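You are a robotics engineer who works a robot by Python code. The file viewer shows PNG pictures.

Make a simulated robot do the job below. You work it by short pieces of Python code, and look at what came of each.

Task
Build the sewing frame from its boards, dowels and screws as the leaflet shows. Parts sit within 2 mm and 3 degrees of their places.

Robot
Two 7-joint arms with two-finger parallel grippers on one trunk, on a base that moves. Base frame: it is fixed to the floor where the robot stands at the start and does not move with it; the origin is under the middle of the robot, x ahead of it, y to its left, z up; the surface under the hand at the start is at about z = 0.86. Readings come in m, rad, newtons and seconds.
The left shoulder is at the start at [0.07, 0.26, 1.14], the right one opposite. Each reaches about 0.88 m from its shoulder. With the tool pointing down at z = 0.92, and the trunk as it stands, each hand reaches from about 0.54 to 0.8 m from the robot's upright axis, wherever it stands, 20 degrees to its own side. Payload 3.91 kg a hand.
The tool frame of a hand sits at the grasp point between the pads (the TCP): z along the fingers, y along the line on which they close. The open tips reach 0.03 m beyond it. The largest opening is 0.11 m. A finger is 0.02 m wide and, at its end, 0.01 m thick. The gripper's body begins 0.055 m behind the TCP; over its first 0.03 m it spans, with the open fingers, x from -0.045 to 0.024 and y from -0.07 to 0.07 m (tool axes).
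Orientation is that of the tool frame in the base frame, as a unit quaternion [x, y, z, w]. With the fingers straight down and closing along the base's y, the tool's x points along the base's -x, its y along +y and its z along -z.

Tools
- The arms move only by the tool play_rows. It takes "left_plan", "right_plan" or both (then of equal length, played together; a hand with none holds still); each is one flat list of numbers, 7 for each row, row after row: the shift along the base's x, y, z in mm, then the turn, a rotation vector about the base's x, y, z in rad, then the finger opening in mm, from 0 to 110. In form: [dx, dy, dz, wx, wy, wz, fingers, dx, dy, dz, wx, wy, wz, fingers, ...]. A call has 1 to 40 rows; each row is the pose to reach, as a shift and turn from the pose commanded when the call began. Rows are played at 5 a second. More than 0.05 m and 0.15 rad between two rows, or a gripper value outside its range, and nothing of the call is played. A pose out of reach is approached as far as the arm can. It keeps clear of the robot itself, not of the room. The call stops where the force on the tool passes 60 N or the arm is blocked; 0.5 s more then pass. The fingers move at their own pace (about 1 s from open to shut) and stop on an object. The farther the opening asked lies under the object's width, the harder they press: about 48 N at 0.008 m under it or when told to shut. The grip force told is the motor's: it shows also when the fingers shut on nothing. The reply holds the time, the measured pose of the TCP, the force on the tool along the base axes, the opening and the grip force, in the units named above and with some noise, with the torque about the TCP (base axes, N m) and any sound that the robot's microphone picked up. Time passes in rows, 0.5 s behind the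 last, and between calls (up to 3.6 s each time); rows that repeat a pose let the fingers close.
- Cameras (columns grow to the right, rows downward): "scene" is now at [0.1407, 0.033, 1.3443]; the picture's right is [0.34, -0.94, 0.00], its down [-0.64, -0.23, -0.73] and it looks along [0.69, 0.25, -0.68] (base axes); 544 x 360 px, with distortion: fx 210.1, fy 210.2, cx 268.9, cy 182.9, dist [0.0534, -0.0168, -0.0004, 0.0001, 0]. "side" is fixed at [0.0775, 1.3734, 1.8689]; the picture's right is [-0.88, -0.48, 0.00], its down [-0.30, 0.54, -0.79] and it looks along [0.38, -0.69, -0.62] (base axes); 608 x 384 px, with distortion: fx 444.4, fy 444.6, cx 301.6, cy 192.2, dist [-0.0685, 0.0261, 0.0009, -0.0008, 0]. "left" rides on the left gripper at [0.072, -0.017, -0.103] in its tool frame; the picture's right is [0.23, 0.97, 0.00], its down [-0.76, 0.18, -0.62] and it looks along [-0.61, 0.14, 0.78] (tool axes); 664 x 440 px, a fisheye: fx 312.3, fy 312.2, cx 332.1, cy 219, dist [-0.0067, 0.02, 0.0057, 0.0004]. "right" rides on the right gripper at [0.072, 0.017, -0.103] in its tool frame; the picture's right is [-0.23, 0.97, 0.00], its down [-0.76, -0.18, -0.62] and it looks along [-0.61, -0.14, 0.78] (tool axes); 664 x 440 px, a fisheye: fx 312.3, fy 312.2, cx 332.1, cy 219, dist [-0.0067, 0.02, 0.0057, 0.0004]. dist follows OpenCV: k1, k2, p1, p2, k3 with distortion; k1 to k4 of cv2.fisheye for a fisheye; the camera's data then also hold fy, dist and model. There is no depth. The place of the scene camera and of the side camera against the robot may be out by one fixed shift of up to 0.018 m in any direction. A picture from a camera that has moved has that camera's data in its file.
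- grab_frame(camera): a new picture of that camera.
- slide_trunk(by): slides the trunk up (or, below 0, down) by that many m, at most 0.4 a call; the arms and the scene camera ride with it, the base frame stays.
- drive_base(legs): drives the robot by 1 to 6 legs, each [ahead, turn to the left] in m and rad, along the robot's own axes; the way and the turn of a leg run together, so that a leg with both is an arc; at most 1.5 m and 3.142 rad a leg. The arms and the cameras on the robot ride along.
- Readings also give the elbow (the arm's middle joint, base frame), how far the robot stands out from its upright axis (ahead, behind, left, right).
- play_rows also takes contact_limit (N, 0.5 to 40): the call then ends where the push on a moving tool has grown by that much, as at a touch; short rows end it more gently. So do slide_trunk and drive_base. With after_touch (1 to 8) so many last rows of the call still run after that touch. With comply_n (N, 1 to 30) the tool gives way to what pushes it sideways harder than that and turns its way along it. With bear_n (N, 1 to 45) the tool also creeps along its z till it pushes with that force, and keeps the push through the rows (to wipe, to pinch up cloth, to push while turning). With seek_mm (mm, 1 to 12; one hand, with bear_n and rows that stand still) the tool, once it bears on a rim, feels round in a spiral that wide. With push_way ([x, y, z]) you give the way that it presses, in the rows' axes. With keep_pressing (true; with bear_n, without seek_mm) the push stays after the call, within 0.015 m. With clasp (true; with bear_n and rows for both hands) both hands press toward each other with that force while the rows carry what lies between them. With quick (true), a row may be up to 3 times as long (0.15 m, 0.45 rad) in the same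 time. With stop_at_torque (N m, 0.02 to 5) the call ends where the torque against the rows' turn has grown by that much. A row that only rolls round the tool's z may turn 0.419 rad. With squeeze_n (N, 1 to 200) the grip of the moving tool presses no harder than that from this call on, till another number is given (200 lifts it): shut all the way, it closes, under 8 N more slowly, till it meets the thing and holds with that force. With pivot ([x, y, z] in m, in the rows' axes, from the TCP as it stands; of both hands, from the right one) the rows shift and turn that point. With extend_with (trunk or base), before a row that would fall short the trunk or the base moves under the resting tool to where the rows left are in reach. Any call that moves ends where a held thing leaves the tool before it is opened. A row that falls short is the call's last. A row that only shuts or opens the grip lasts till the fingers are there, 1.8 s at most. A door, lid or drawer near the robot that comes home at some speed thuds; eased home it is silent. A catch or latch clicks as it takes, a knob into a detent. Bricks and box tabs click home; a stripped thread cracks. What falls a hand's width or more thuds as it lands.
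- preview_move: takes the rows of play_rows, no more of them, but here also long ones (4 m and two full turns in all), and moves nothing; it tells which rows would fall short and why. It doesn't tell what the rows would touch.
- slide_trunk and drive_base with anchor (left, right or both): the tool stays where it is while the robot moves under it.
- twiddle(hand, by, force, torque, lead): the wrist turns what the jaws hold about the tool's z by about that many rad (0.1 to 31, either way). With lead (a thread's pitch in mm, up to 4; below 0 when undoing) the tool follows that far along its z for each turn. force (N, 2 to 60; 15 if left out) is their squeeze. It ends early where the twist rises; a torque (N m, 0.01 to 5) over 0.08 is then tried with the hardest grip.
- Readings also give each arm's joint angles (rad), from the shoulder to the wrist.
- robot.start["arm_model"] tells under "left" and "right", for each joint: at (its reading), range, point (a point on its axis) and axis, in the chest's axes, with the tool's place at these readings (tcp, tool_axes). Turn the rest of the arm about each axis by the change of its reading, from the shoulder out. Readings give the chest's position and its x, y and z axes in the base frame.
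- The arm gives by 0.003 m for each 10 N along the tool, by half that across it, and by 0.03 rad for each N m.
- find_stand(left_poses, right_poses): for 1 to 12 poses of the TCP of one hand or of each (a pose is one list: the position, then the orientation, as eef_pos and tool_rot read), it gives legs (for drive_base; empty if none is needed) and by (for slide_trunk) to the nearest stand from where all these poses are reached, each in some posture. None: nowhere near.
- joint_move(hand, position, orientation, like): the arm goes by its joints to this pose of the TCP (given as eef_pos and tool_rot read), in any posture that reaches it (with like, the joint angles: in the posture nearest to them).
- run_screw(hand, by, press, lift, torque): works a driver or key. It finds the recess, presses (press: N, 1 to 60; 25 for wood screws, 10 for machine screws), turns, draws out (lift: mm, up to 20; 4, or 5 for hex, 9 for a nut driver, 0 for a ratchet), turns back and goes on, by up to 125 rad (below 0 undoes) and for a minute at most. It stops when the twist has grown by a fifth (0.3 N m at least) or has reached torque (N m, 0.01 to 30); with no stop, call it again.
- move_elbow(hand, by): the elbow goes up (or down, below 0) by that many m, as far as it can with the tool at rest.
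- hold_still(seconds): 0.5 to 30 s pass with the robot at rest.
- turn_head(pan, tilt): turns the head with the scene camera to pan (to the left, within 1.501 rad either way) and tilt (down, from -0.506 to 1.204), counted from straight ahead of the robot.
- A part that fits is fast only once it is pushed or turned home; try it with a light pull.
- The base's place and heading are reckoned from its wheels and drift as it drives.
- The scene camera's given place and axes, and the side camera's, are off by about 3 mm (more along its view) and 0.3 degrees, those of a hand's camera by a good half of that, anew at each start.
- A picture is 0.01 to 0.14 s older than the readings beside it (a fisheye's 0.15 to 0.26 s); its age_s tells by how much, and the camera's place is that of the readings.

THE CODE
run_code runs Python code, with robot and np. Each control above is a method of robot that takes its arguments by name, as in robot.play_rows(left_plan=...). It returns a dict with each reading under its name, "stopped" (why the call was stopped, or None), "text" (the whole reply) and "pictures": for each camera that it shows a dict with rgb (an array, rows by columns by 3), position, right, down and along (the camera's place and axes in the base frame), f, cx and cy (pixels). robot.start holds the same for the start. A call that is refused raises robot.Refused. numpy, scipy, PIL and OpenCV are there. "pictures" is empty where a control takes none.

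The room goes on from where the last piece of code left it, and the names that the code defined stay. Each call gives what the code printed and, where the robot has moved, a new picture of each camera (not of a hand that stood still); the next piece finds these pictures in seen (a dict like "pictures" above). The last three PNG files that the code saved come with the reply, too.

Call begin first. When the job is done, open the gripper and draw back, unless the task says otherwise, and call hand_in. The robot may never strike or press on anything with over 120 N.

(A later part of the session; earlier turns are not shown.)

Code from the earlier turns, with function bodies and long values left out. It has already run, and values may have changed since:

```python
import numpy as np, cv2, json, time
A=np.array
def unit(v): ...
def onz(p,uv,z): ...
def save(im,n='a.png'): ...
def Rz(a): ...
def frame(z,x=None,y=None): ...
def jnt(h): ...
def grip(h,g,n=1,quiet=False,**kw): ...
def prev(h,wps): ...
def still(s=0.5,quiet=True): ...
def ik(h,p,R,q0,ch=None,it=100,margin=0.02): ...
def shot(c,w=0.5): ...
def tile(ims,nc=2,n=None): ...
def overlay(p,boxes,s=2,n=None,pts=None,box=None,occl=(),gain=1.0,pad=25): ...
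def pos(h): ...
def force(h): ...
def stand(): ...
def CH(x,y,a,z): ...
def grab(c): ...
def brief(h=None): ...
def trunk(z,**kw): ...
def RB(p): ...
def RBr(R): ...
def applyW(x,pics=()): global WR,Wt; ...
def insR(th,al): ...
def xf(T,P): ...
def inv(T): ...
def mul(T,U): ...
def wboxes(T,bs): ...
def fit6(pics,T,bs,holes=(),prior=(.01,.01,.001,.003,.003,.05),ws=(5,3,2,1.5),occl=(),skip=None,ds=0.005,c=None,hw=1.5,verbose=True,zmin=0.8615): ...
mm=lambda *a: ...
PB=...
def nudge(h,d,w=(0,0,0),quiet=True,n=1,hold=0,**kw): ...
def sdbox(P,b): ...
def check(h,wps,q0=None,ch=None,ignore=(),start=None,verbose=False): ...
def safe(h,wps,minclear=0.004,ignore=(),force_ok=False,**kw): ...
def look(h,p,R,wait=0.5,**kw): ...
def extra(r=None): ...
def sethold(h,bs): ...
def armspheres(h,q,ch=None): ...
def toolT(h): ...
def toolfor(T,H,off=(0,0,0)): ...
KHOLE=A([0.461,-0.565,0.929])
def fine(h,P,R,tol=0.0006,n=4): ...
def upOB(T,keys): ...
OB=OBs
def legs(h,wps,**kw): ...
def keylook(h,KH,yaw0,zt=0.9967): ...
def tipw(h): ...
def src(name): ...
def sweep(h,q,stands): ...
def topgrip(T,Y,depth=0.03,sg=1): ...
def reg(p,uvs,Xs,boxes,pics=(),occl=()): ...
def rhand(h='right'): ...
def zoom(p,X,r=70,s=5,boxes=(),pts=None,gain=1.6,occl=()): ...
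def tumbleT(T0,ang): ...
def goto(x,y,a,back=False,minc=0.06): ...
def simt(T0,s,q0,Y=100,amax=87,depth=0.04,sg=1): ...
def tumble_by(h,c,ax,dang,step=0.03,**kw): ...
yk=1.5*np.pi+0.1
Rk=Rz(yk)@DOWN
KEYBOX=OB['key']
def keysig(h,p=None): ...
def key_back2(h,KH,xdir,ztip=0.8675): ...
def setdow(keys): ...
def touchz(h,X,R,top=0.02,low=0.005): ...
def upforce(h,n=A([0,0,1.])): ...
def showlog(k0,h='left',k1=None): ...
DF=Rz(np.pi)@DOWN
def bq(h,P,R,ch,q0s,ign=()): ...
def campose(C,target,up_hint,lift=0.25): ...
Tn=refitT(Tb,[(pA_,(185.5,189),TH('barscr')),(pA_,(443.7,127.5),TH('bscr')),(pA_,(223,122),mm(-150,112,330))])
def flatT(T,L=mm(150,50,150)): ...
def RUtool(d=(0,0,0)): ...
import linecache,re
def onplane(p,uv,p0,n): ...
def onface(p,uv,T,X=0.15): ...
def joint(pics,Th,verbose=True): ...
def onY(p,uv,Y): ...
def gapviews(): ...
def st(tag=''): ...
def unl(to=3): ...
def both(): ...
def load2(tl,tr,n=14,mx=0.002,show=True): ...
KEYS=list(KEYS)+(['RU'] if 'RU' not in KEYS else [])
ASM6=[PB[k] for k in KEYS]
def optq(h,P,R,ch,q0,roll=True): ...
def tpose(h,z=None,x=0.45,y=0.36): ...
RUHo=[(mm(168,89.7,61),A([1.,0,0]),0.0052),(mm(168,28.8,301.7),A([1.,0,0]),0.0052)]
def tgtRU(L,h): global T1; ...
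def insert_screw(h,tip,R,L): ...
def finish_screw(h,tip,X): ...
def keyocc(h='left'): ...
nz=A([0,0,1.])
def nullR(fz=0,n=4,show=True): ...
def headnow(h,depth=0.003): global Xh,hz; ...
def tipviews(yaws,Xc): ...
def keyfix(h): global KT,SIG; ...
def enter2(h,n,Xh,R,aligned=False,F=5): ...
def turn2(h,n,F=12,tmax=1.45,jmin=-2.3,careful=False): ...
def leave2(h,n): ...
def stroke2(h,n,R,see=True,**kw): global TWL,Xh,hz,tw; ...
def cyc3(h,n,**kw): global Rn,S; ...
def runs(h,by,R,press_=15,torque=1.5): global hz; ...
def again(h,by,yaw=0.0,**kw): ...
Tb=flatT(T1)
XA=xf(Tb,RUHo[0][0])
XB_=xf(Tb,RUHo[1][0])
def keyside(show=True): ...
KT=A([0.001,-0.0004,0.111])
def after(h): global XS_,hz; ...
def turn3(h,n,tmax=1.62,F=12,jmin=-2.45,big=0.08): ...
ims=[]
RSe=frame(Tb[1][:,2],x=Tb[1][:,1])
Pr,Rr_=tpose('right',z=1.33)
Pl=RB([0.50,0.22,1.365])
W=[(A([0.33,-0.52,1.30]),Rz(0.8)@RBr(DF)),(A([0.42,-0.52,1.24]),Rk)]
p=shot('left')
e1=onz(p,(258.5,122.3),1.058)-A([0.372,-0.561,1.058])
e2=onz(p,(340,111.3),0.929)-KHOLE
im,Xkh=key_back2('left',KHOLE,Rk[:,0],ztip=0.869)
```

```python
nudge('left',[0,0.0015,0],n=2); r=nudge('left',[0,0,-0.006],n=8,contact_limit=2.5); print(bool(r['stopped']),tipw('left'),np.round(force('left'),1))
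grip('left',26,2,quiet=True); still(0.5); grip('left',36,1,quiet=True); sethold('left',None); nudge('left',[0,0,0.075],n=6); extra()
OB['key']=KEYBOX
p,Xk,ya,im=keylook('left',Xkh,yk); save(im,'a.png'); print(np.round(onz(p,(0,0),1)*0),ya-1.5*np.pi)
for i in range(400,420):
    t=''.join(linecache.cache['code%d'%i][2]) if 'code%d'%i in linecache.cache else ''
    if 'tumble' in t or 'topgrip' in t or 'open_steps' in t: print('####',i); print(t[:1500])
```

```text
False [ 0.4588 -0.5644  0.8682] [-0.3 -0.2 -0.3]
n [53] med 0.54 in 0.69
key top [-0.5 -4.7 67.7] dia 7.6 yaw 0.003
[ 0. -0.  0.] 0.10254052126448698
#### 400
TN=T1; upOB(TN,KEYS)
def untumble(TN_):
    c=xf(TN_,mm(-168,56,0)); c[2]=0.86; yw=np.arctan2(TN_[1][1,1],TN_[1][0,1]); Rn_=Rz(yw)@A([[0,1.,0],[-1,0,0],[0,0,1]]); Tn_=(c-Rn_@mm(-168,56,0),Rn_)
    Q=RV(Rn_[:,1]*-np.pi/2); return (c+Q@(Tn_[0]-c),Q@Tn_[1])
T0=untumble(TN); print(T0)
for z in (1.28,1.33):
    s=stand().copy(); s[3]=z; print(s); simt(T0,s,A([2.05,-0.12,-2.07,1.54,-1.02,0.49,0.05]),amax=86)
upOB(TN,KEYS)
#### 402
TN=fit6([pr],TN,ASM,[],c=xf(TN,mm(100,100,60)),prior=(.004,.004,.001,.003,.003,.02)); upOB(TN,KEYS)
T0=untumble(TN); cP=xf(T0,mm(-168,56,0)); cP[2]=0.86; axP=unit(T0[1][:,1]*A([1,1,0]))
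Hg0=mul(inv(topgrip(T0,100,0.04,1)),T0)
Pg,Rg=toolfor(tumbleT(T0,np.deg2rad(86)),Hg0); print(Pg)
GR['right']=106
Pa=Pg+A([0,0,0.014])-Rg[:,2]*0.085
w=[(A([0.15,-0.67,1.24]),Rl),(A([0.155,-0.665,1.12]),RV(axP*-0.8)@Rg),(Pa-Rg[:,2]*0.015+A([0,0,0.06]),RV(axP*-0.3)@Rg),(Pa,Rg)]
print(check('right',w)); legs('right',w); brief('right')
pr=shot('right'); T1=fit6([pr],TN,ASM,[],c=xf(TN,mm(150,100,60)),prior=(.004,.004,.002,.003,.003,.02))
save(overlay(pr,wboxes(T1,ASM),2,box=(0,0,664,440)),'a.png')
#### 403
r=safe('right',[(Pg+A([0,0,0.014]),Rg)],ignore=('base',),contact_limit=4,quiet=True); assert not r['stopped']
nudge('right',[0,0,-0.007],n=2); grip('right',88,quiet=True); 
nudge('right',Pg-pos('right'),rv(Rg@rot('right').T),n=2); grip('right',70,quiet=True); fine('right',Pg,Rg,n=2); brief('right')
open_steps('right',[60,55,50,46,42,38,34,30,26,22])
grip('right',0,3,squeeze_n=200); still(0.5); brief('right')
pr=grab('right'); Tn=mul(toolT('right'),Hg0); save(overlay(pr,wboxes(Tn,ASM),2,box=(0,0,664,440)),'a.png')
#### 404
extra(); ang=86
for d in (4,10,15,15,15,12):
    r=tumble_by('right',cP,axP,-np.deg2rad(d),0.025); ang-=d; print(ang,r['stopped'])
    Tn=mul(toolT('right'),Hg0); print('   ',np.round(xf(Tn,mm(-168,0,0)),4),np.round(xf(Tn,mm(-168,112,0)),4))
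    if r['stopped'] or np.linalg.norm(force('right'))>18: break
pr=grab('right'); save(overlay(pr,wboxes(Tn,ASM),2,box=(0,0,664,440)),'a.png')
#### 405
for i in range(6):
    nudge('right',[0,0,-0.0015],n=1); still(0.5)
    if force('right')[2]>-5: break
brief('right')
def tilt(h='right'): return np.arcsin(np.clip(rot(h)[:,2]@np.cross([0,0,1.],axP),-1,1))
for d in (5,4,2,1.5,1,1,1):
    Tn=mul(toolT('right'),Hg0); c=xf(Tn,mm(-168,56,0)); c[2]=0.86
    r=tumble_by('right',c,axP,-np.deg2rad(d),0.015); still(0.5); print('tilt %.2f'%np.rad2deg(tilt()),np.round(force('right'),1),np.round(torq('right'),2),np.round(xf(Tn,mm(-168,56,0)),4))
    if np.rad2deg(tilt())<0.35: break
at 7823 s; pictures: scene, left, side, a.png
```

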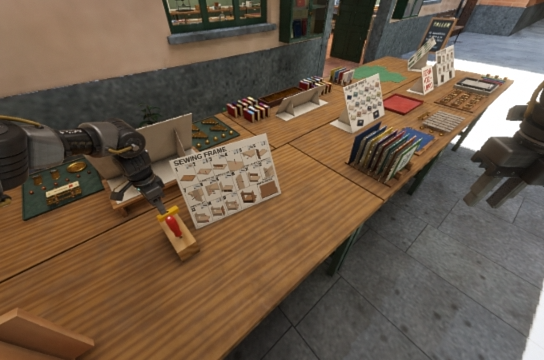

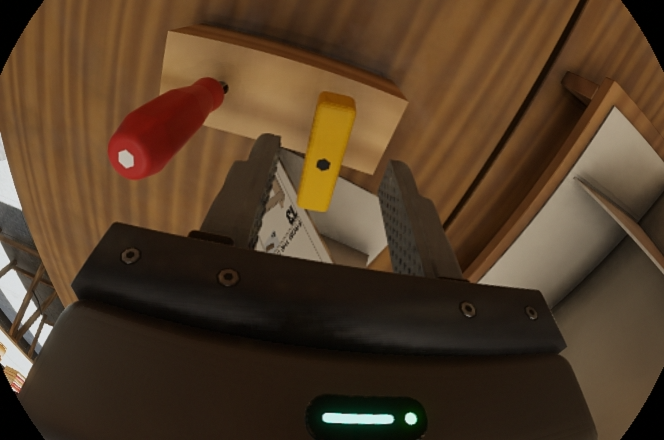

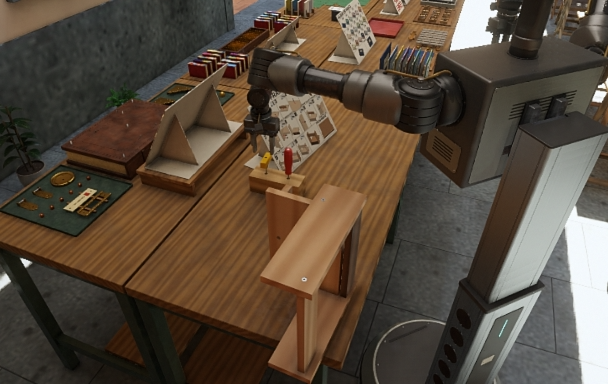

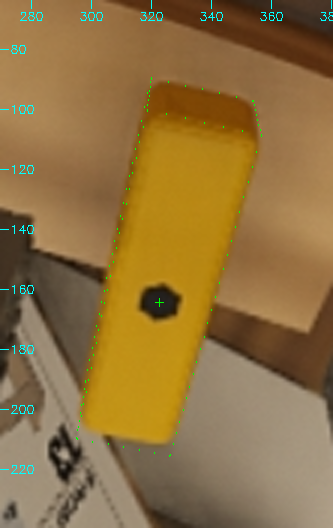

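```python
for n in ['tumble_by','tumbleT','simt','toolfor','tilt']: src(n); print()
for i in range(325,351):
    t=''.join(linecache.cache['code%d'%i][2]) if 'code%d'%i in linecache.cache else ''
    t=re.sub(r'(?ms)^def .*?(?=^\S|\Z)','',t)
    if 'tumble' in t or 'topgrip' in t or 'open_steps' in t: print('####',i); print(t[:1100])
```

```text
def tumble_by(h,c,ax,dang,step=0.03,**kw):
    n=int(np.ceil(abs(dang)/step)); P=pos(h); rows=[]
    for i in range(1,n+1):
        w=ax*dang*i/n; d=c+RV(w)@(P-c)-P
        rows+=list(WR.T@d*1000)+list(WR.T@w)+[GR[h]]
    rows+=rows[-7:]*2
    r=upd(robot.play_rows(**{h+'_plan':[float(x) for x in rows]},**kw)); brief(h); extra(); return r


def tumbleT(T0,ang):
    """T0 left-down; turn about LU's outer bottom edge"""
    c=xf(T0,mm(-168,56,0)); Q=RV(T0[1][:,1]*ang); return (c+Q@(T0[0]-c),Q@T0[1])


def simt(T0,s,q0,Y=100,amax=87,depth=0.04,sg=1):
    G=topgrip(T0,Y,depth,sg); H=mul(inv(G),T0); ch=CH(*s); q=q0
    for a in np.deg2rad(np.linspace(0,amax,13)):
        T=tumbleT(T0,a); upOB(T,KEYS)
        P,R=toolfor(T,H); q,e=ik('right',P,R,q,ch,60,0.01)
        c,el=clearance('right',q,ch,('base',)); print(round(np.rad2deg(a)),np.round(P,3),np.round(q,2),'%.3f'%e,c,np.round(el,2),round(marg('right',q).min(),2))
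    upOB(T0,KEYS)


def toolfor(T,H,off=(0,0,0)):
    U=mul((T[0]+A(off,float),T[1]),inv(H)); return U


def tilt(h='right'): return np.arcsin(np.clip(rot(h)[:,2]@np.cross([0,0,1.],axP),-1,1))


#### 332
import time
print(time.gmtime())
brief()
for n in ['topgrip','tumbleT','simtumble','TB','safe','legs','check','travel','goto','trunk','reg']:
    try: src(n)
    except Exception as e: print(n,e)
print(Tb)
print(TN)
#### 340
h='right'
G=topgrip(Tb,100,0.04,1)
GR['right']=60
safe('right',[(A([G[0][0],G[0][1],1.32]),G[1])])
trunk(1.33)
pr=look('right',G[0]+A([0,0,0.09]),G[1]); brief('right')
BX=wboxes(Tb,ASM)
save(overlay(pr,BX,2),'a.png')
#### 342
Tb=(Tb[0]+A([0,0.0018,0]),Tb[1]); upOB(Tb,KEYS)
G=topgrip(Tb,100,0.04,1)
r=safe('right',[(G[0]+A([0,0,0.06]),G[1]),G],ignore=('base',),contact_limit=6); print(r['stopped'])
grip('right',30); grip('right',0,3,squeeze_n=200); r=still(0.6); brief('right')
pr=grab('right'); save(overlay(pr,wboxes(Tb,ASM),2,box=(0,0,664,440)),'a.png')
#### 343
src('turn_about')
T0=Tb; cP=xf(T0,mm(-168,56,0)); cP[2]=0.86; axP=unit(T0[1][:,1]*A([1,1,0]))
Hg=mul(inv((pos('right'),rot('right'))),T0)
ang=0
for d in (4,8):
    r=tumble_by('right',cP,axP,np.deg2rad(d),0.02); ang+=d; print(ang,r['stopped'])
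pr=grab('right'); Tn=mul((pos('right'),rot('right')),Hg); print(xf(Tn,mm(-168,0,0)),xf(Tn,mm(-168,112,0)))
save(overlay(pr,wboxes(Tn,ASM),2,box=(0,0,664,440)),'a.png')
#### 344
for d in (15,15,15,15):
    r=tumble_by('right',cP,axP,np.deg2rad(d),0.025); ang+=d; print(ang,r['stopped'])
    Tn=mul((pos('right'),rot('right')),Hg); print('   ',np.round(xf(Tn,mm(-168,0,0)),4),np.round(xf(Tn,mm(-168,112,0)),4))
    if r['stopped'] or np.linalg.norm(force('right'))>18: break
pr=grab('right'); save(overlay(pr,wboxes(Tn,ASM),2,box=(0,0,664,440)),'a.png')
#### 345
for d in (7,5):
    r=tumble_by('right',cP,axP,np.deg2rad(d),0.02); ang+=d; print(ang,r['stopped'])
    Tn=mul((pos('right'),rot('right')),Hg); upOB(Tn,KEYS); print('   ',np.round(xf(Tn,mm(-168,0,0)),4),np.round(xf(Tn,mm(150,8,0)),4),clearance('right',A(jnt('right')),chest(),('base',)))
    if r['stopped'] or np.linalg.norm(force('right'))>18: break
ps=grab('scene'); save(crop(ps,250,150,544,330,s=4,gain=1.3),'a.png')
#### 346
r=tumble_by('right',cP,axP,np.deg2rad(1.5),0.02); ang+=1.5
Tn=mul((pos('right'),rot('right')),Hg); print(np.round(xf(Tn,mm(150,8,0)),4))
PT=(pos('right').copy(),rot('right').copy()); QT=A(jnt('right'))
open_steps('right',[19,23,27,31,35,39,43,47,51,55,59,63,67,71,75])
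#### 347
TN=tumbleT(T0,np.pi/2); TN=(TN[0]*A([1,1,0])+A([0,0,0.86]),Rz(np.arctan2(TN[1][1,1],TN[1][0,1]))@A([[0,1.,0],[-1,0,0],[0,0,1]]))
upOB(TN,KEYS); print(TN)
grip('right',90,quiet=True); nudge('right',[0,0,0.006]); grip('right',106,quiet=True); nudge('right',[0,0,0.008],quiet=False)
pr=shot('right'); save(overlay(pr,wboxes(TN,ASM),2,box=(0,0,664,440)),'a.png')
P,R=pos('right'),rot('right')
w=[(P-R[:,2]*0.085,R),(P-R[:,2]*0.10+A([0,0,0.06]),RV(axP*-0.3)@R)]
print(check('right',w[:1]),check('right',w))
at 7823 s; pictures: none, as the robot has not moved
```

```python
legs('left',[(A([0.44,-0.54,1.22]),Rk),(A([0.33,-0.54,1.29]),Rz(0.8)@RBr(DF)),tpose('left',z=1.35,x=0.47,y=0.33)],g=30)
print(KEYS)
for s_ in [(-0.36,-0.22,0,1.33),(-0.36,-0.30,0,1.33),(-0.34,-0.36,0.15,1.33)]:
    print(s_); simt(Tb,s_,A([2.05,-0.12,-2.07,1.54,-1.02,0.49,0.05]),Y=137,amax=86,depth=0.022)
```

```text
['base', 'foot', 'LU', 'dark', 'bar', 'RU']
(-0.36, -0.22, 0, 1.33)
0 [ 0.173 -0.191  1.155] [ 2.06 -0.16 -2.09  1.4  -1.06  0.57  0.06] 0.000 (np.float64(0.015001719158406757), 'body', 'RU') [ 0.04 -0.39  1.49] 0.24
7 [ 0.17  -0.229  1.16 ] [ 2.05  0.04 -2.03  1.58 -0.99  0.46  0.09] 0.000 (np.float64(0.015021121339415855), 'body', 'RU') [ 0.05 -0.47  1.49] 0.44
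14 [ 0.168 -0.266  1.161] [ 2.03  0.23 -2.01  1.72 -0.91  0.39  0.06] 0.000 (np.float64(0.015001609643985891), 'body', 'RU') [ 0.05 -0.54  1.48] 0.55
22 [ 0.166 -0.304  1.157] [ 2.    0.41 -2.    1.82 -0.83  0.34  0.  ] 0.000 (np.float64(0.014997895197277192), 'body', 'RU') [ 0.04 -0.6   1.47] 0.56
29 [ 0.164 -0.341  1.148] [ 1.95  0.57 -2.01  1.88 -0.75  0.32 -0.09] 0.000 (np.float64(0.01499888126032698), 'body', 'RU') [ 0.02 -0.66  1.44] 0.56
36 [ 0.162 -0.376  1.134] [ 1.89  0.72 -2.02  1.91 -0.66  0.33 -0.21] 0.000 (np.float64(0.015000816902675188), 'body', 'RU') [ 0.   -0.71  1.41] 0.55
43 [ 0.16  -0.409  1.117] [ 1.82  0.85 -2.03  1.89 -0.56  0.39 -0.33] 0.000 (np.float64(0.014999841129631888), 'body', 'RU') [-0.03 -0.75  1.38] 0.54
50 [ 0.158 -0.44   1.095] [ 1.73  0.95 -2.04  1.84 -0.45  0.48 -0.45] 0.000 (np.float64(0.014990386867673306), 'body', 'RU') [-0.05 -0.77  1.35] 0.52
57 [ 0.156 -0.468  1.07 ] [ 1.61  1.02 -2.05  1.76 -0.33  0.6  -0.55] 0.000 (np.float64(0.014972665103064442), 'body', 'RU') [-0.07 -0.79  1.33] 0.52
64 [ 0.155 -0.493  1.041] [ 1.48  1.04 -2.04  1.65 -0.19  0.75 -0.61] 0.000 (np.float64(0.014959090293956992), 'body', 'RU') [-0.08 -0.79  1.3 ] 0.53
72 [ 0.154 -0.514  1.01 ] [ 1.31  1.03 -1.99  1.5  -0.03  0.91 -0.62] 0.000 (np.float64(0.014963397133210779), 'body', 'RU') [-0.08 -0.79  1.26] 0.57
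79 [ 0.153 -0.53   0.976] [ 1.11  0.98 -1.89  1.3   0.14  1.09 -0.58] 0.000 (np.float64(0.014997263017665283), 'body', 'RU') [-0.08 -0.78  1.22] 0.68
86 [ 0.152 -0.543  0.94 ] [ 0.88  0.88 -1.7   1.05  0.28  1.31 -0.51] 0.000 (np.float64(0.014269800075643324), 'body', 'table') [-0.09 -0.75  1.16] 0.7
(-0.36, -0.3, 0, 1.33)
0 [ 0.173 -0.191  1.155] [ 2.03 -0.39 -2.13  1.09 -1.08  0.71  0.03] 0.000 (np.float64(0.01498549927773396), 'body', 'RU') [ 0.02 -0.39  1.47] 0.01
7 [ 0.17  -0.229  1.16 ] [ 2.01 -0.16 -1.99  1.36 -1.03  0.52  0.09] 0.000 (np.float64(0.014998073165787815), 'body', 'RU') [ 0.05 -0.47  1.48] 0.24
14 [ 0.168 -0.266  1.161] [ 1.98  0.04 -1.93  1.56 -0.96  0.4   0.11] 0.000 (np.float64(0.015031166637358869), 'body', 'RU') [ 0.06 -0.55  1.47] 0.44
22 [ 0.166 -0.304  1.157] [ 1.94  0.23 -1.91  1.71 -0.88  0.31  0.08] 0.000 (np.float64(0.015006679687370676), 'body', 'RU') [ 0.06 -0.62  1.46] 0.59
29 [ 0.164 -0.341  1.148] [ 1.89  0.4  -1.9   1.82 -0.79  0.26  0.02] 0.000 (np.float64(0.01500324706620991), 'body', 'RU') [ 0.06 -0.68  1.43] 0.66
36 [ 0.162 -0.376  1.134] [ 1.82  0.56 -1.9   1.88 -0.69  0.23 -0.08] 0.000 (np.float64(0.015006266066195682), 'body', 'RU') [ 0.04 -0.74  1.4 ] 0.63
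43 [ 0.16  -0.409  1.117] [ 1.74  0.7  -1.91  1.91 -0.58  0.25 -0.21] 0.000 (np.float64(0.015010615128377851), 'body', 'RU') [ 0.02 -0.78  1.37] 0.61
50 [ 0.158 -0.44   1.095] [ 1.64  0.82 -1.92  1.89 -0.46  0.31 -0.34] 0.000 (np.float64(0.015011344098957342), 'body', 'RU') [-0.01 -0.82  1.34] 0.62
57 [ 0.156 -0.468  1.07 ] [ 1.53  0.9  -1.92  1.83 -0.34  0.41 -0.46] 0.000 (np.float64(0.01499962607383306), 'body', 'RU') [-0.03 -0.84  1.31] 0.64
64 [ 0.155 -0.493  1.041] [ 1.4   0.94 -1.92  1.74 -0.21  0.55 -0.55] 0.000 (np.float64(0.014982151623198423), 'body', 'RU') [-0.05 -0.85  1.28] 0.65
72 [ 0.154 -0.514  1.01 ] [ 1.26  0.95 -1.9   1.62 -0.06  0.71 -0.6 ] 0.000 (np.float64(0.014972767775182496), 'body', 'RU') [-0.06 -0.85  1.25] 0.66
79 [ 0.153 -0.53   0.976] [ 1.1   0.91 -1.85  1.45  0.09  0.88 -0.6 ] 0.000 (np.float64(0.014980007133674839), 'body', 'RU') [-0.07 -0.84  1.21] 0.71
86 [ 0.152 -0.543  0.94 ] [ 0.92  0.84 -1.75  1.23  0.23  1.08 -0.57] 0.000 (np.float64(0.014262372386167288), 'body', 'table') [-0.07 -0.82  1.16] 0.82
(-0.34, -0.36, 0.15, 1.33)
0 [ 0.173 -0.191  1.155] [ 2.03 -0.33 -2.09  1.17 -1.1   0.65  0.18] 0.000 (np.float64(0.014994950587144618), 'body', 'RU') [ 0.06 -0.41  1.47] 0.07
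7 [ 0.17  -0.229  1.16 ] [ 2.01 -0.1  -1.96  1.45 -1.05  0.46  0.26] 0.000 (np.float64(0.01499864967422488), 'body', 'RU') [ 0.1  -0.49  1.48] 0.3
14 [ 0.168 -0.266  1.161] [ 1.99  0.1  -1.91  1.67 -0.98  0.32  0.3 ] 0.000 (np.float64(0.015035195142163702), 'body', 'RU') [ 0.12 -0.56  1.47] 0.49
22 [ 0.166 -0.304  1.157] [ 1.95  0.28 -1.89  1.85 -0.89  0.21  0.28] 0.000 (np.float64(0.01500890645763301), 'body', 'RU') [ 0.12 -0.63  1.46] 0.57
29 [ 0.164 -0.341  1.148] [ 1.9   0.46 -1.89  1.98 -0.8   0.12  0.22] 0.000 (np.float64(0.015004314024991614), 'body', 'RU') [ 0.12 -0.7   1.43] 0.54
36 [ 0.162 -0.376  1.134] [ 1.83  0.63 -1.89  2.06 -0.7   0.06  0.1 ] 0.000 (np.float64(0.01501132335189884), 'body', 'RU') [ 0.11 -0.76  1.4 ] 0.45
43 [ 0.16  -0.409  1.117] [ 1.74  0.79 -1.9   2.11 -0.58  0.04 -0.05] 0.000 (np.float64(0.015025227662332545), 'body', 'RU') [ 0.09 -0.81  1.37] 0.41
50 [ 0.158 -0.44   1.095] [ 1.63  0.93 -1.91  2.1  -0.44  0.08 -0.23] 0.000 (np.float64(0.015034624606548905), 'body', 'RU') [ 0.06 -0.85  1.33] 0.41
57 [ 0.156 -0.468  1.07 ] [ 1.5   1.03 -1.93  2.06 -0.29  0.18 -0.39] 0.000 (np.float64(0.015022608605911158), 'body', 'RU') [ 0.03 -0.88  1.3 ] 0.45
64 [ 0.155 -0.493  1.041] [ 1.37  1.09 -1.94  1.98 -0.13  0.31 -0.52] 0.000 (np.float64(0.014991740860838921), 'body', 'RU') [ 0.01 -0.9   1.28] 0.54
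72 [ 0.154 -0.514  1.01 ] [ 1.22  1.1  -1.95  1.86  0.05  0.48 -0.6 ] 0.000 (np.float64(0.014969523707027095), 'body', 'RU') [-0.   -0.9   1.25] 0.61
79 [ 0.153 -0.53   0.976] [ 1.06  1.06 -1.94  1.7   0.24  0.66 -0.61] 0.000 (np.float64(0.014973827820326264), 'body', 'RU') [-0.01 -0.89  1.22] 0.63
86 [ 0.152 -0.543  0.94 ] [ 0.88  0.98 -1.87  1.5   0.44  0.84 -0.56] 0.000 (np.float64(0.01426096565589946), 'body', 'table') [-0.02 -0.88  1.17] 0.7
at 7831 s; pictures: scene, left, side
```

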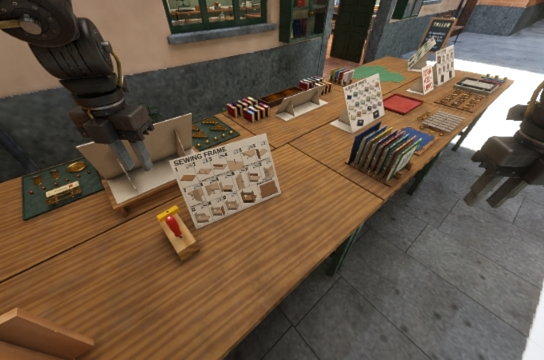

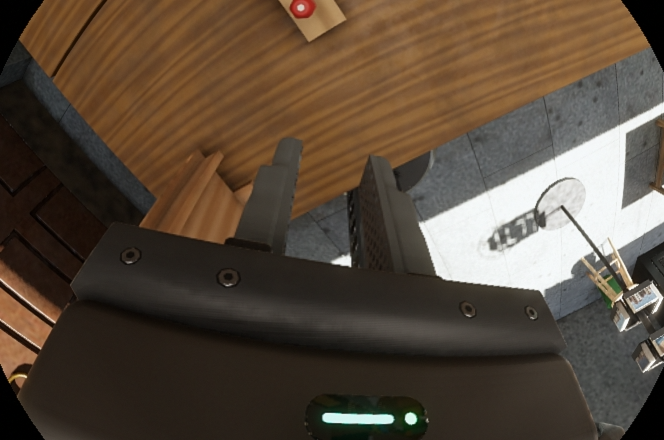

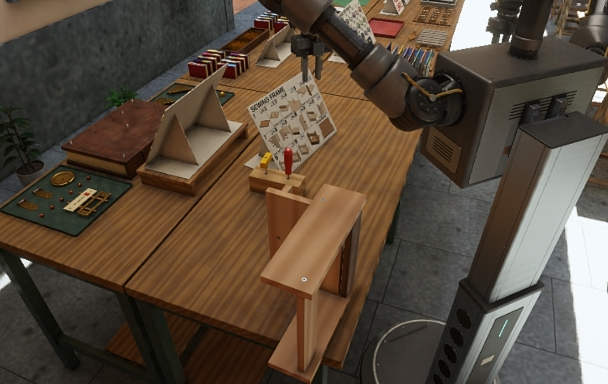

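```python
def armclear(h,q,ch,keys):
    S_,el=armspheres(h,q,ch); out={}
    for P,r,part in S_:
        d=min(sdbox(P,b).min() for k in keys for b in OB[k])-r; out[part]=min(out.get(part,9),round(float(d),3))
    return out
G=topgrip(Tb,137,0.022,1); H=mul(inv(G),Tb); ch=CH(-0.37,-0.245,0,1.33); q=A([2.05,-0.12,-2.07,1.54,-1.02,0.49,0.05])
for a in np.deg2rad([0,20,40,55,70,80,86]):
    T=tumbleT(Tb,a); upOB(T,KEYS); q,e=ik('right',*toolfor(T,H),q,ch,100,0.01); print(round(np.rad2deg(a)),armclear('right',q,ch,['RU','bar','dark']),armclear('right',q,ch,['block','red','key','leaflet']))
upOB(Tb,KEYS)
goto(-0.375,-0.245,0,back=True,minc=0.06)
Pl=RB([0.33,0.56,1.33]); print(check('left',[(Pl,RBr(Rz(0.5)@DF))])); legs('left',[(Pl,RBr(Rz(0.5)@DF))]); brief('left')
```

```text
0 {'upper': 0.244, 'elbow': 0.215, 'forearm': 0.097, 'wrist': 0.048, 'body': 0.015, 'camera': 0.104} {'upper': 0.483, 'elbow': 0.463, 'forearm': 0.433, 'wrist': 0.408, 'body': 0.357, 'camera': 0.374}
20 {'upper': 0.261, 'elbow': 0.26, 'forearm': 0.097, 'wrist': 0.048, 'body': 0.015, 'camera': 0.103} {'upper': 0.44, 'elbow': 0.411, 'forearm': 0.327, 'wrist': 0.306, 'body': 0.265, 'camera': 0.265}
40 {'upper': 0.27, 'elbow': 0.282, 'forearm': 0.097, 'wrist': 0.048, 'body': 0.015, 'camera': 0.103} {'upper': 0.446, 'elbow': 0.403, 'forearm': 0.237, 'wrist': 0.217, 'body': 0.194, 'camera': 0.163}
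55 {'upper': 0.261, 'elbow': 0.28, 'forearm': 0.097, 'wrist': 0.048, 'body': 0.015, 'camera': 0.104} {'upper': 0.465, 'elbow': 0.416, 'forearm': 0.19, 'wrist': 0.175, 'body': 0.178, 'camera': 0.113}
70 {'upper': 0.22, 'elbow': 0.238, 'forearm': 0.097, 'wrist': 0.048, 'body': 0.015, 'camera': 0.104} {'upper': 0.46, 'elbow': 0.409, 'forearm': 0.182, 'wrist': 0.165, 'body': 0.156, 'camera': 0.107}
80 {'upper': 0.177, 'elbow': 0.183, 'forearm': 0.097, 'wrist': 0.048, 'body': 0.015, 'camera': 0.104} {'upper': 0.438, 'elbow': 0.391, 'forearm': 0.174, 'wrist': 0.15, 'body': 0.151, 'camera': 0.09}
86 {'upper': 0.144, 'elbow': 0.141, 'forearm': 0.097, 'wrist': 0.048, 'body': 0.015, 'camera': 0.104} {'upper': 0.422, 'elbow': 0.379, 'forearm': 0.171, 'wrist': 0.146, 'body': 0.151, 'camera': 0.088}
[[0.0, -0.24], [-0.21, 0.0], [0.0, 1.06]] ((0.149, 'upper', 'RU', array([-0.27, -0.43, -0.82,  1.42])), (0.344, 'body', 'RU', array([-0.38, -0.24,  0.  ,  1.42])))
stand [-0.3758 -0.2415 -0.0016  1.4152] None
{'clear': 0.186, 'part': 'body', 'what': 'RU', 'err': 0.0987, 'elbow': 1.561, 'q': array([ 2.71,  1.14, -2.56,  2.03, -1.46,  0.38, -0.37]), 'tight': [(3, 0.01), (5, 0.01)]}
Traceback (most recent call last):
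  File "code555", line 11, in <module>
    Pl=RB([0.33,0.56,1.33]); print(check('left',[(Pl,RBr(Rz(0.5)@DF))])); legs('left',[(Pl,RBr(Rz(0.5)@DF))]); brief('left')
                                                                          ~~~~^^^^^^^^^^^^^^^^^^^^^^^^^^^^^^^
  File "code164", line 2, in legs
    for w in wps: r=safe(h,[w],quiet=True,**kw)
                    ~~~~^^^^^^^^^^^^^^^^^^^^^^^
Exception: left hand would fall short: row 1 (row 1: joint 3, 5 at its end (1 is at the shoulder); short by 0.107 m and 0.209 rad; another posture of the arm reaches the last pose; with extend_with the robot looks for a place from which the rows are in reach)
at 7836 s; pictures: scene, right, left, side
```

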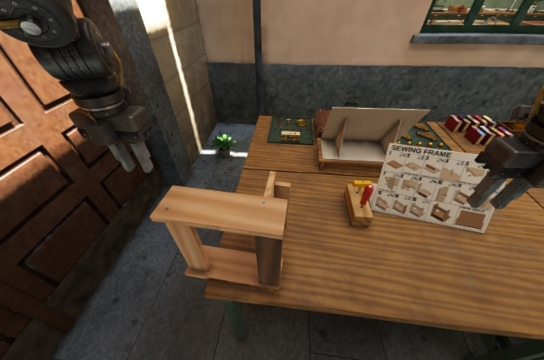

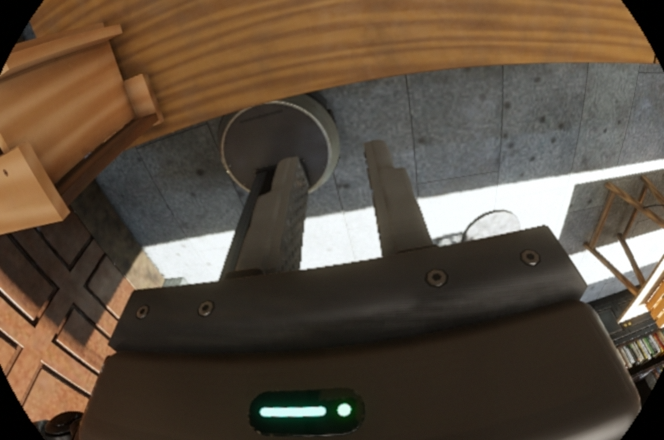

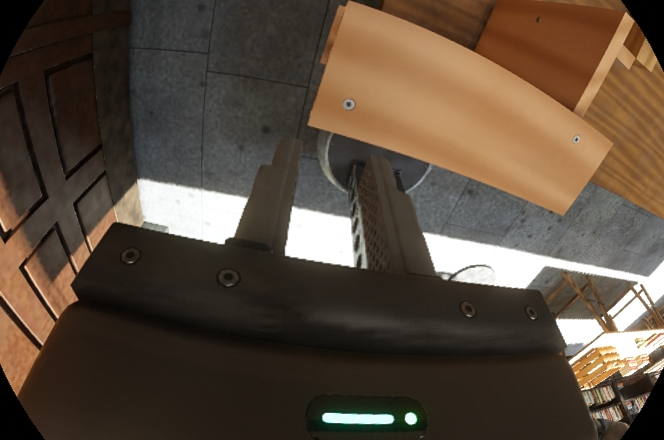

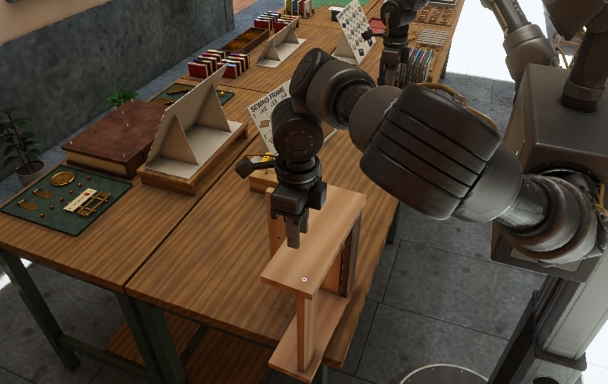

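```python
p=shot('left')
reg(p,[(308,124),(563.5,214),(612.5,143),(348.5,104)],[xf(Tb,mm(168,0,330)),xf(Tb,mm(168,0,0)),xf(Tb,mm(168,112,0)),XB_],wboxes(Tb,[PB['RU'],PB['base']]),occl=rhand('left'))
save(overlay(p,wboxes(Tb,ASM6)+OB['table'],2,box=(250,0,664,260)),'a.png')
W=[(A([0.06,0.20,1.35]),insR(-1.0,np.deg2rad(60))),(A([0.07,0.25,1.30]),insR(-1.35,np.deg2rad(20)))]; print(check('left',W),prev('left',W)); legs('left',W,g=90)
G=topgrip(Tb,137,0.022,1); W=[(A([G[0][0]-0.03,G[0][1]-0.12,1.34]),G[1])]; print(check('right',W)); legs('right',W,g=60)
s=stand(); route=[(s[0],s[1],s[2],z) for z in np.linspace(s[3],1.33,3)]; print(sweep('left',A(jnt('left')),route),sweep('right',A(jnt('right')),route))
```

```text
coarse [ 9.9 13.7  0. ] -0.89
n [214] med 0.12 in 0.92
[-0.0009 -0.0003 -0.0017]
stand [-0.3807 -0.2638  0.0153  1.4157]
{'clear': 0.208, 'part': 'body', 'what': 'RU', 'err': 0.0, 'elbow': 1.455, 'q': array([ 2.33,  1.4 , -2.48,  1.41, -0.78,  1.3 , -2.45]), 'tight': []} every row is in reach
{'clear': 0.2, 'part': 'body', 'what': 'RU', 'err': 0.0, 'elbow': 1.624, 'q': array([ 2.24,  0.07, -2.01,  1.56, -1.19,  0.67, -0.02]), 'tight': []}
(0.209, 'body', 'RU', array([-0.38, -0.26,  0.02,  1.33])) (0.114, 'body', 'RU', array([-0.38, -0.26,  0.02,  1.33]))
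at 7844 s; pictures: scene, right, left, side, a.png
```

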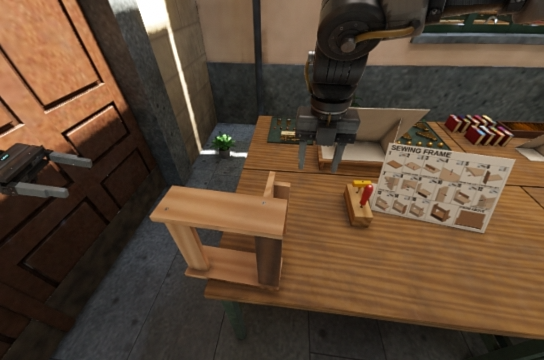

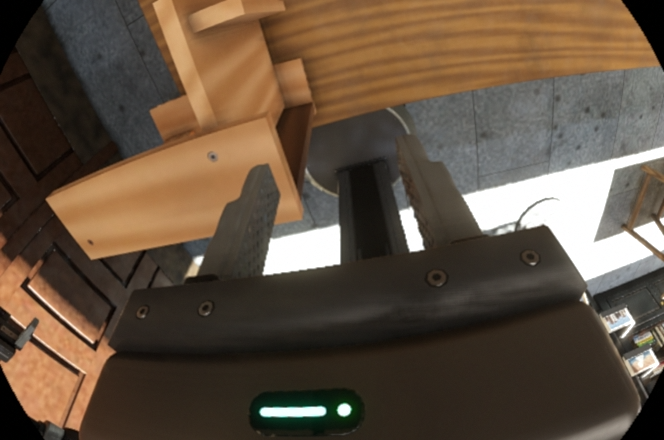

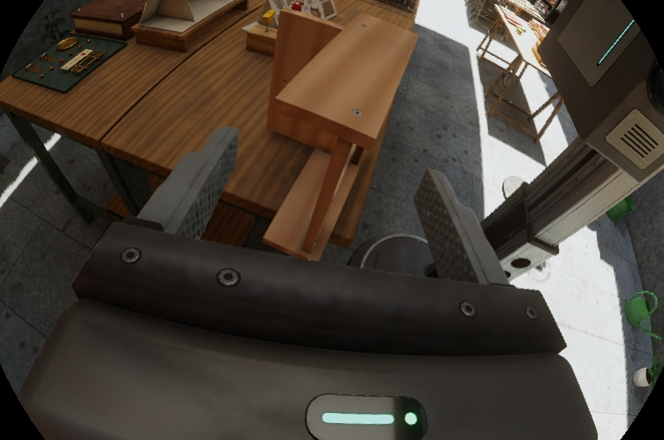

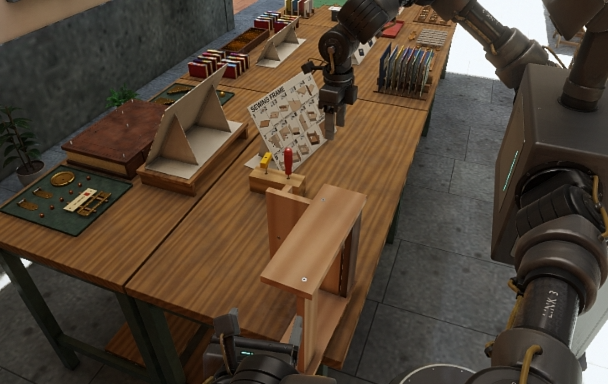

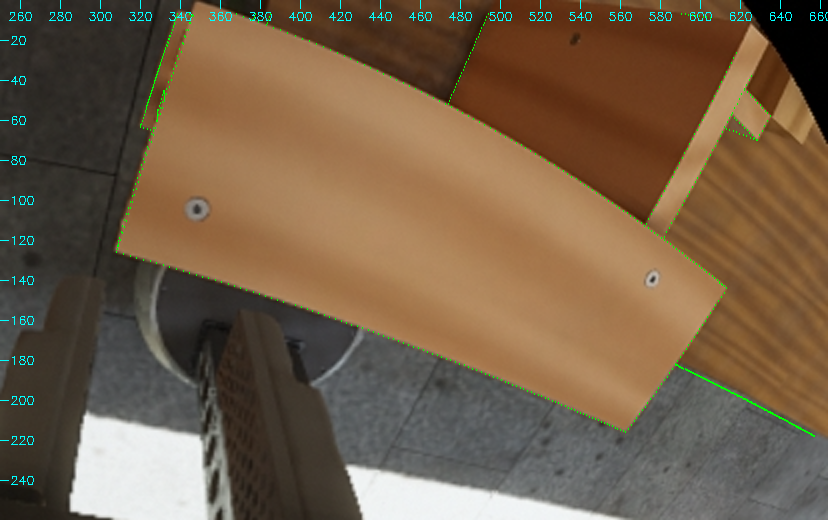

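```python
trunk(1.33); h='right'
G=topgrip(Tb,139,0.022,1)
pr=look(h,G[0]+A([0,0,0.09]),G[1],g=56); brief(h)
T1=fit6([pr],Tb,ASM6,c=G[0],prior=(.004,.004,.001,.003,.003,.02),occl=rhand(h),ws=(5,3,2,1.5))
save(overlay(pr,wboxes(T1,ASM6),2,box=(100,0,560,300),occl=rhand(h)),'a.png')
Tb=flatT(T1,mm(150,139,61)); Tb=(A([Tb[0][0],Tb[0][1],0.86+0.168]),Tb[1]); print(Tb); upOB(Tb,KEYS)
G=topgrip(Tb,139,0.022,1); print(check(h,[(G[0]+A([0,0,0.06]),G[1]),G],ignore=('base',)))
```

```text
stand [-0.382  -0.2635  0.0154  1.3319] None
right p [ 0.1742 -0.1915  1.2458] z [-0.006 -0.002 -1.   ] x [ 0.998 -0.057 -0.006] gap 0.0562 0.1 F [ 0.3  0.3 -0.1] T [-0.01  0.03  0.  ] j [ 2.17 -0.32 -2.15  1.03 -1.2   0.88 -0.15]
fit n [445] med 0.12 in 0.95 d [-0.9  0.7  0.9] [ 0.2   0.02 -0.08]
(array([ 0.0313, -0.2435,  1.028 ]), array([[ 0.    ,  0.9982,  0.0596],
       [ 0.    , -0.0596,  0.9982],
       [ 1.    ,  0.    , -0.    ]]))
{'clear': 0.014, 'part': 'body', 'what': 'RU', 'err': 0.0, 'elbow': 1.467, 'q': array([ 2.  , -0.28, -2.11,  1.13, -1.13,  0.65, -0.05]), 'tight': []}
at 7848 s; pictures: scene, right, left, side, a.png
```

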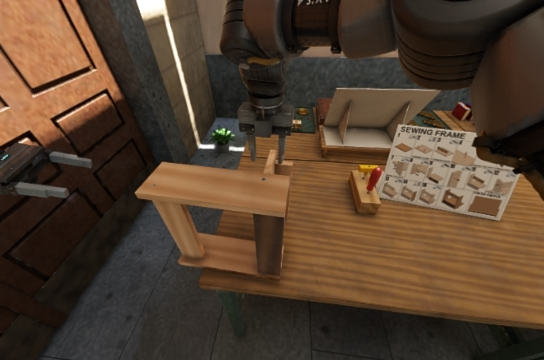

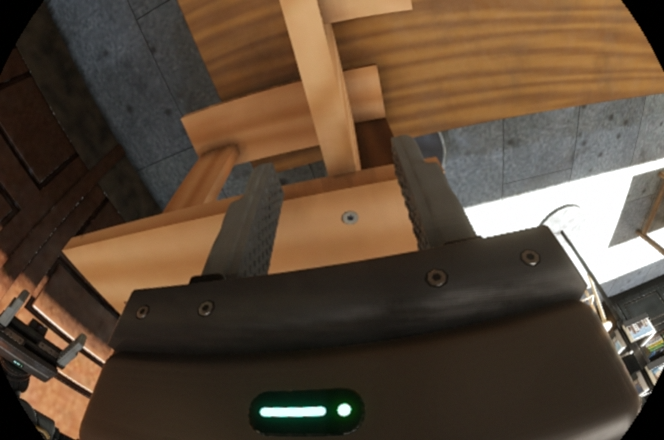

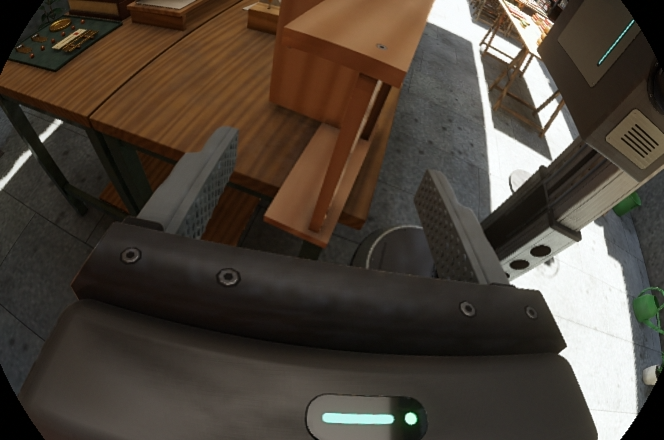

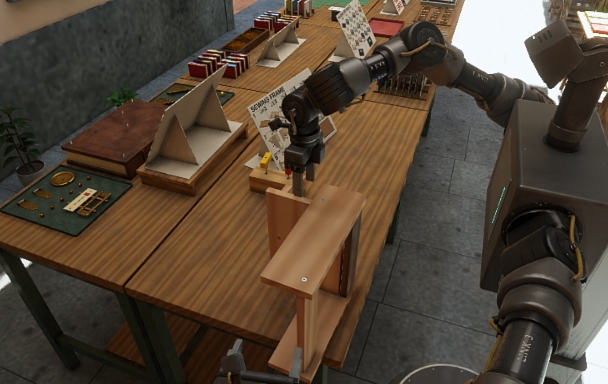

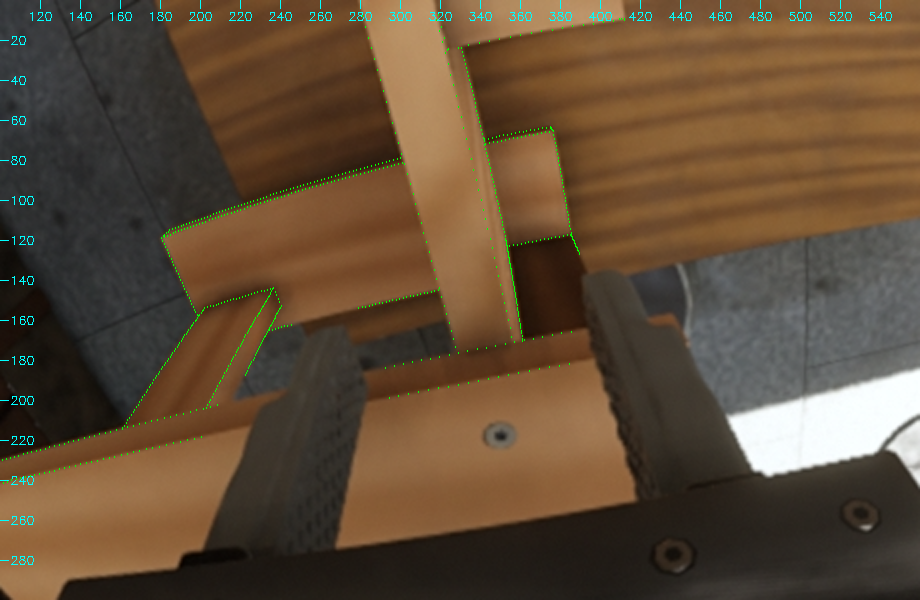

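```python
r=safe(h,[(G[0]+A([0,0,0.06]),G[1])],ignore=('base',),contact_limit=4,quiet=True); fine(h,G[0]+A([0,0,0.06]),G[1],n=3)
r=nudge(h,[0,0,-0.06],n=15,contact_limit=4); print(r['stopped']); assert not r['stopped']
fine(h,*G,n=2); grip(h,26,2,quiet=True); print(np.round(force(h),1))
grip(h,0,4,squeeze_n=10,quiet=True); nullR(); grip(h,0,3,squeeze_n=200,quiet=True); nullR(); brief(h)
pr=grab(h); save(overlay(pr,wboxes(Tb,ASM6),2,box=(100,0,560,300),occl=rhand(h)),'a.png')
```

```text
None
[-0.1 -0.1 -0.1]
  R [-0.4 -1.3  0.3] [0.03 0.03 0.05]
  R [-0.5 -1.1  0.8] [ 0.02 -0.25 -0.07]
right p [ 0.1745 -0.1912  1.1565] z [-0.008 -0.001 -1.   ] x [ 0.998 -0.065 -0.008] gap 0.0177 47.8 F [-0.5 -0.9  0.8] T [ 0.12 -0.19 -0.02] j [ 2.   -0.29 -2.11  1.12 -1.14  0.66 -0.06]
at 7861 s; pictures: scene, right, side, a.png
```

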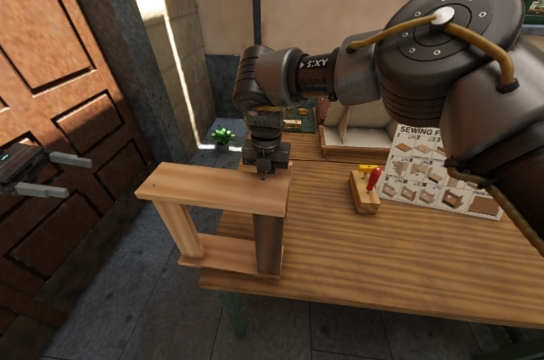

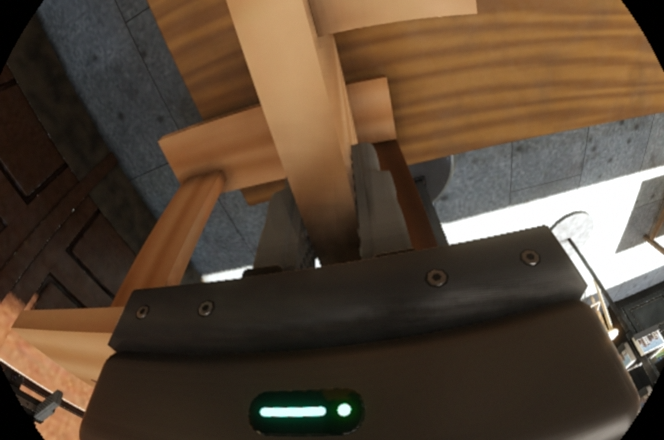

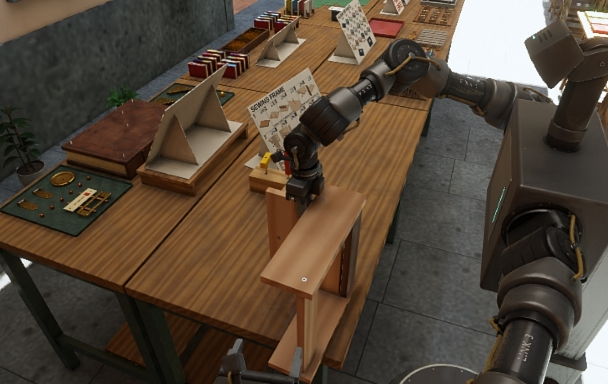

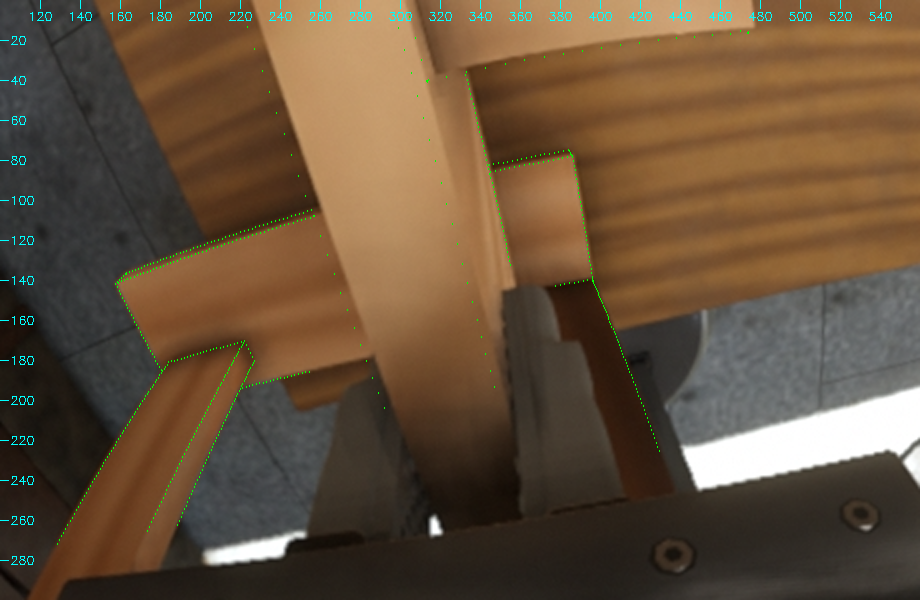

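```python
T0=Tb; cP=xf(T0,mm(-168,56,0)); cP[2]=0.86; axP=unit(T0[1][:,1]*A([1,1,0]))
Hg=mul(inv(toolT(h)),T0); ang=0
def tum(d,step=0.02):
    global ang,Tn
    r=tumble_by(h,cP,axP,np.deg2rad(d),step); ang+=d; Tn=mul(toolT(h),Hg)
    print(ang,r['stopped'],'pivot',np.round(xf(Tn,mm(-168,0,0)),4),np.round(xf(Tn,mm(-168,112,0)),4)); return not r['stopped'] and np.linalg.norm(force(h))<19
for d in (4,8):
    if not tum(d): break
pr=grab(h); pl=grab('left'); tile([overlay(pr,wboxes(Tn,ASM6),2,box=(100,0,500,300),occl=rhand(h)),overlay(pl,wboxes(Tn,ASM6),2,box=(200,0,500,300))],2,'a.png');
```

```text
right p [ 0.173  -0.2089  1.1588] z [-0.     0.05  -0.999] x [ 0.997 -0.077 -0.004] gap 0.0178 47.4 F [3.4 6.1 0.3] T [-0.86  0.09 -0.55] j [ 2.   -0.18 -2.04  1.24 -1.12  0.58 -0.01]
4 None pivot [ 0.0315 -0.2441  0.859 ] [ 0.1432 -0.2521  0.8594]
right p [ 0.1692 -0.2532  1.1649] z [ 0.012  0.149 -0.989] x [ 0.998 -0.066  0.002] gap 0.0186 48.0 F [-0.6  1.8  3.3] T [-1.93  0.1  -0.09] j [ 2.01  0.03 -1.99  1.48 -1.03  0.48  0.03]
12 None pivot [ 0.032  -0.26    0.8611] [ 0.1437 -0.2668  0.8623]
at 7865 s; pictures: scene, right, side, a.png
```

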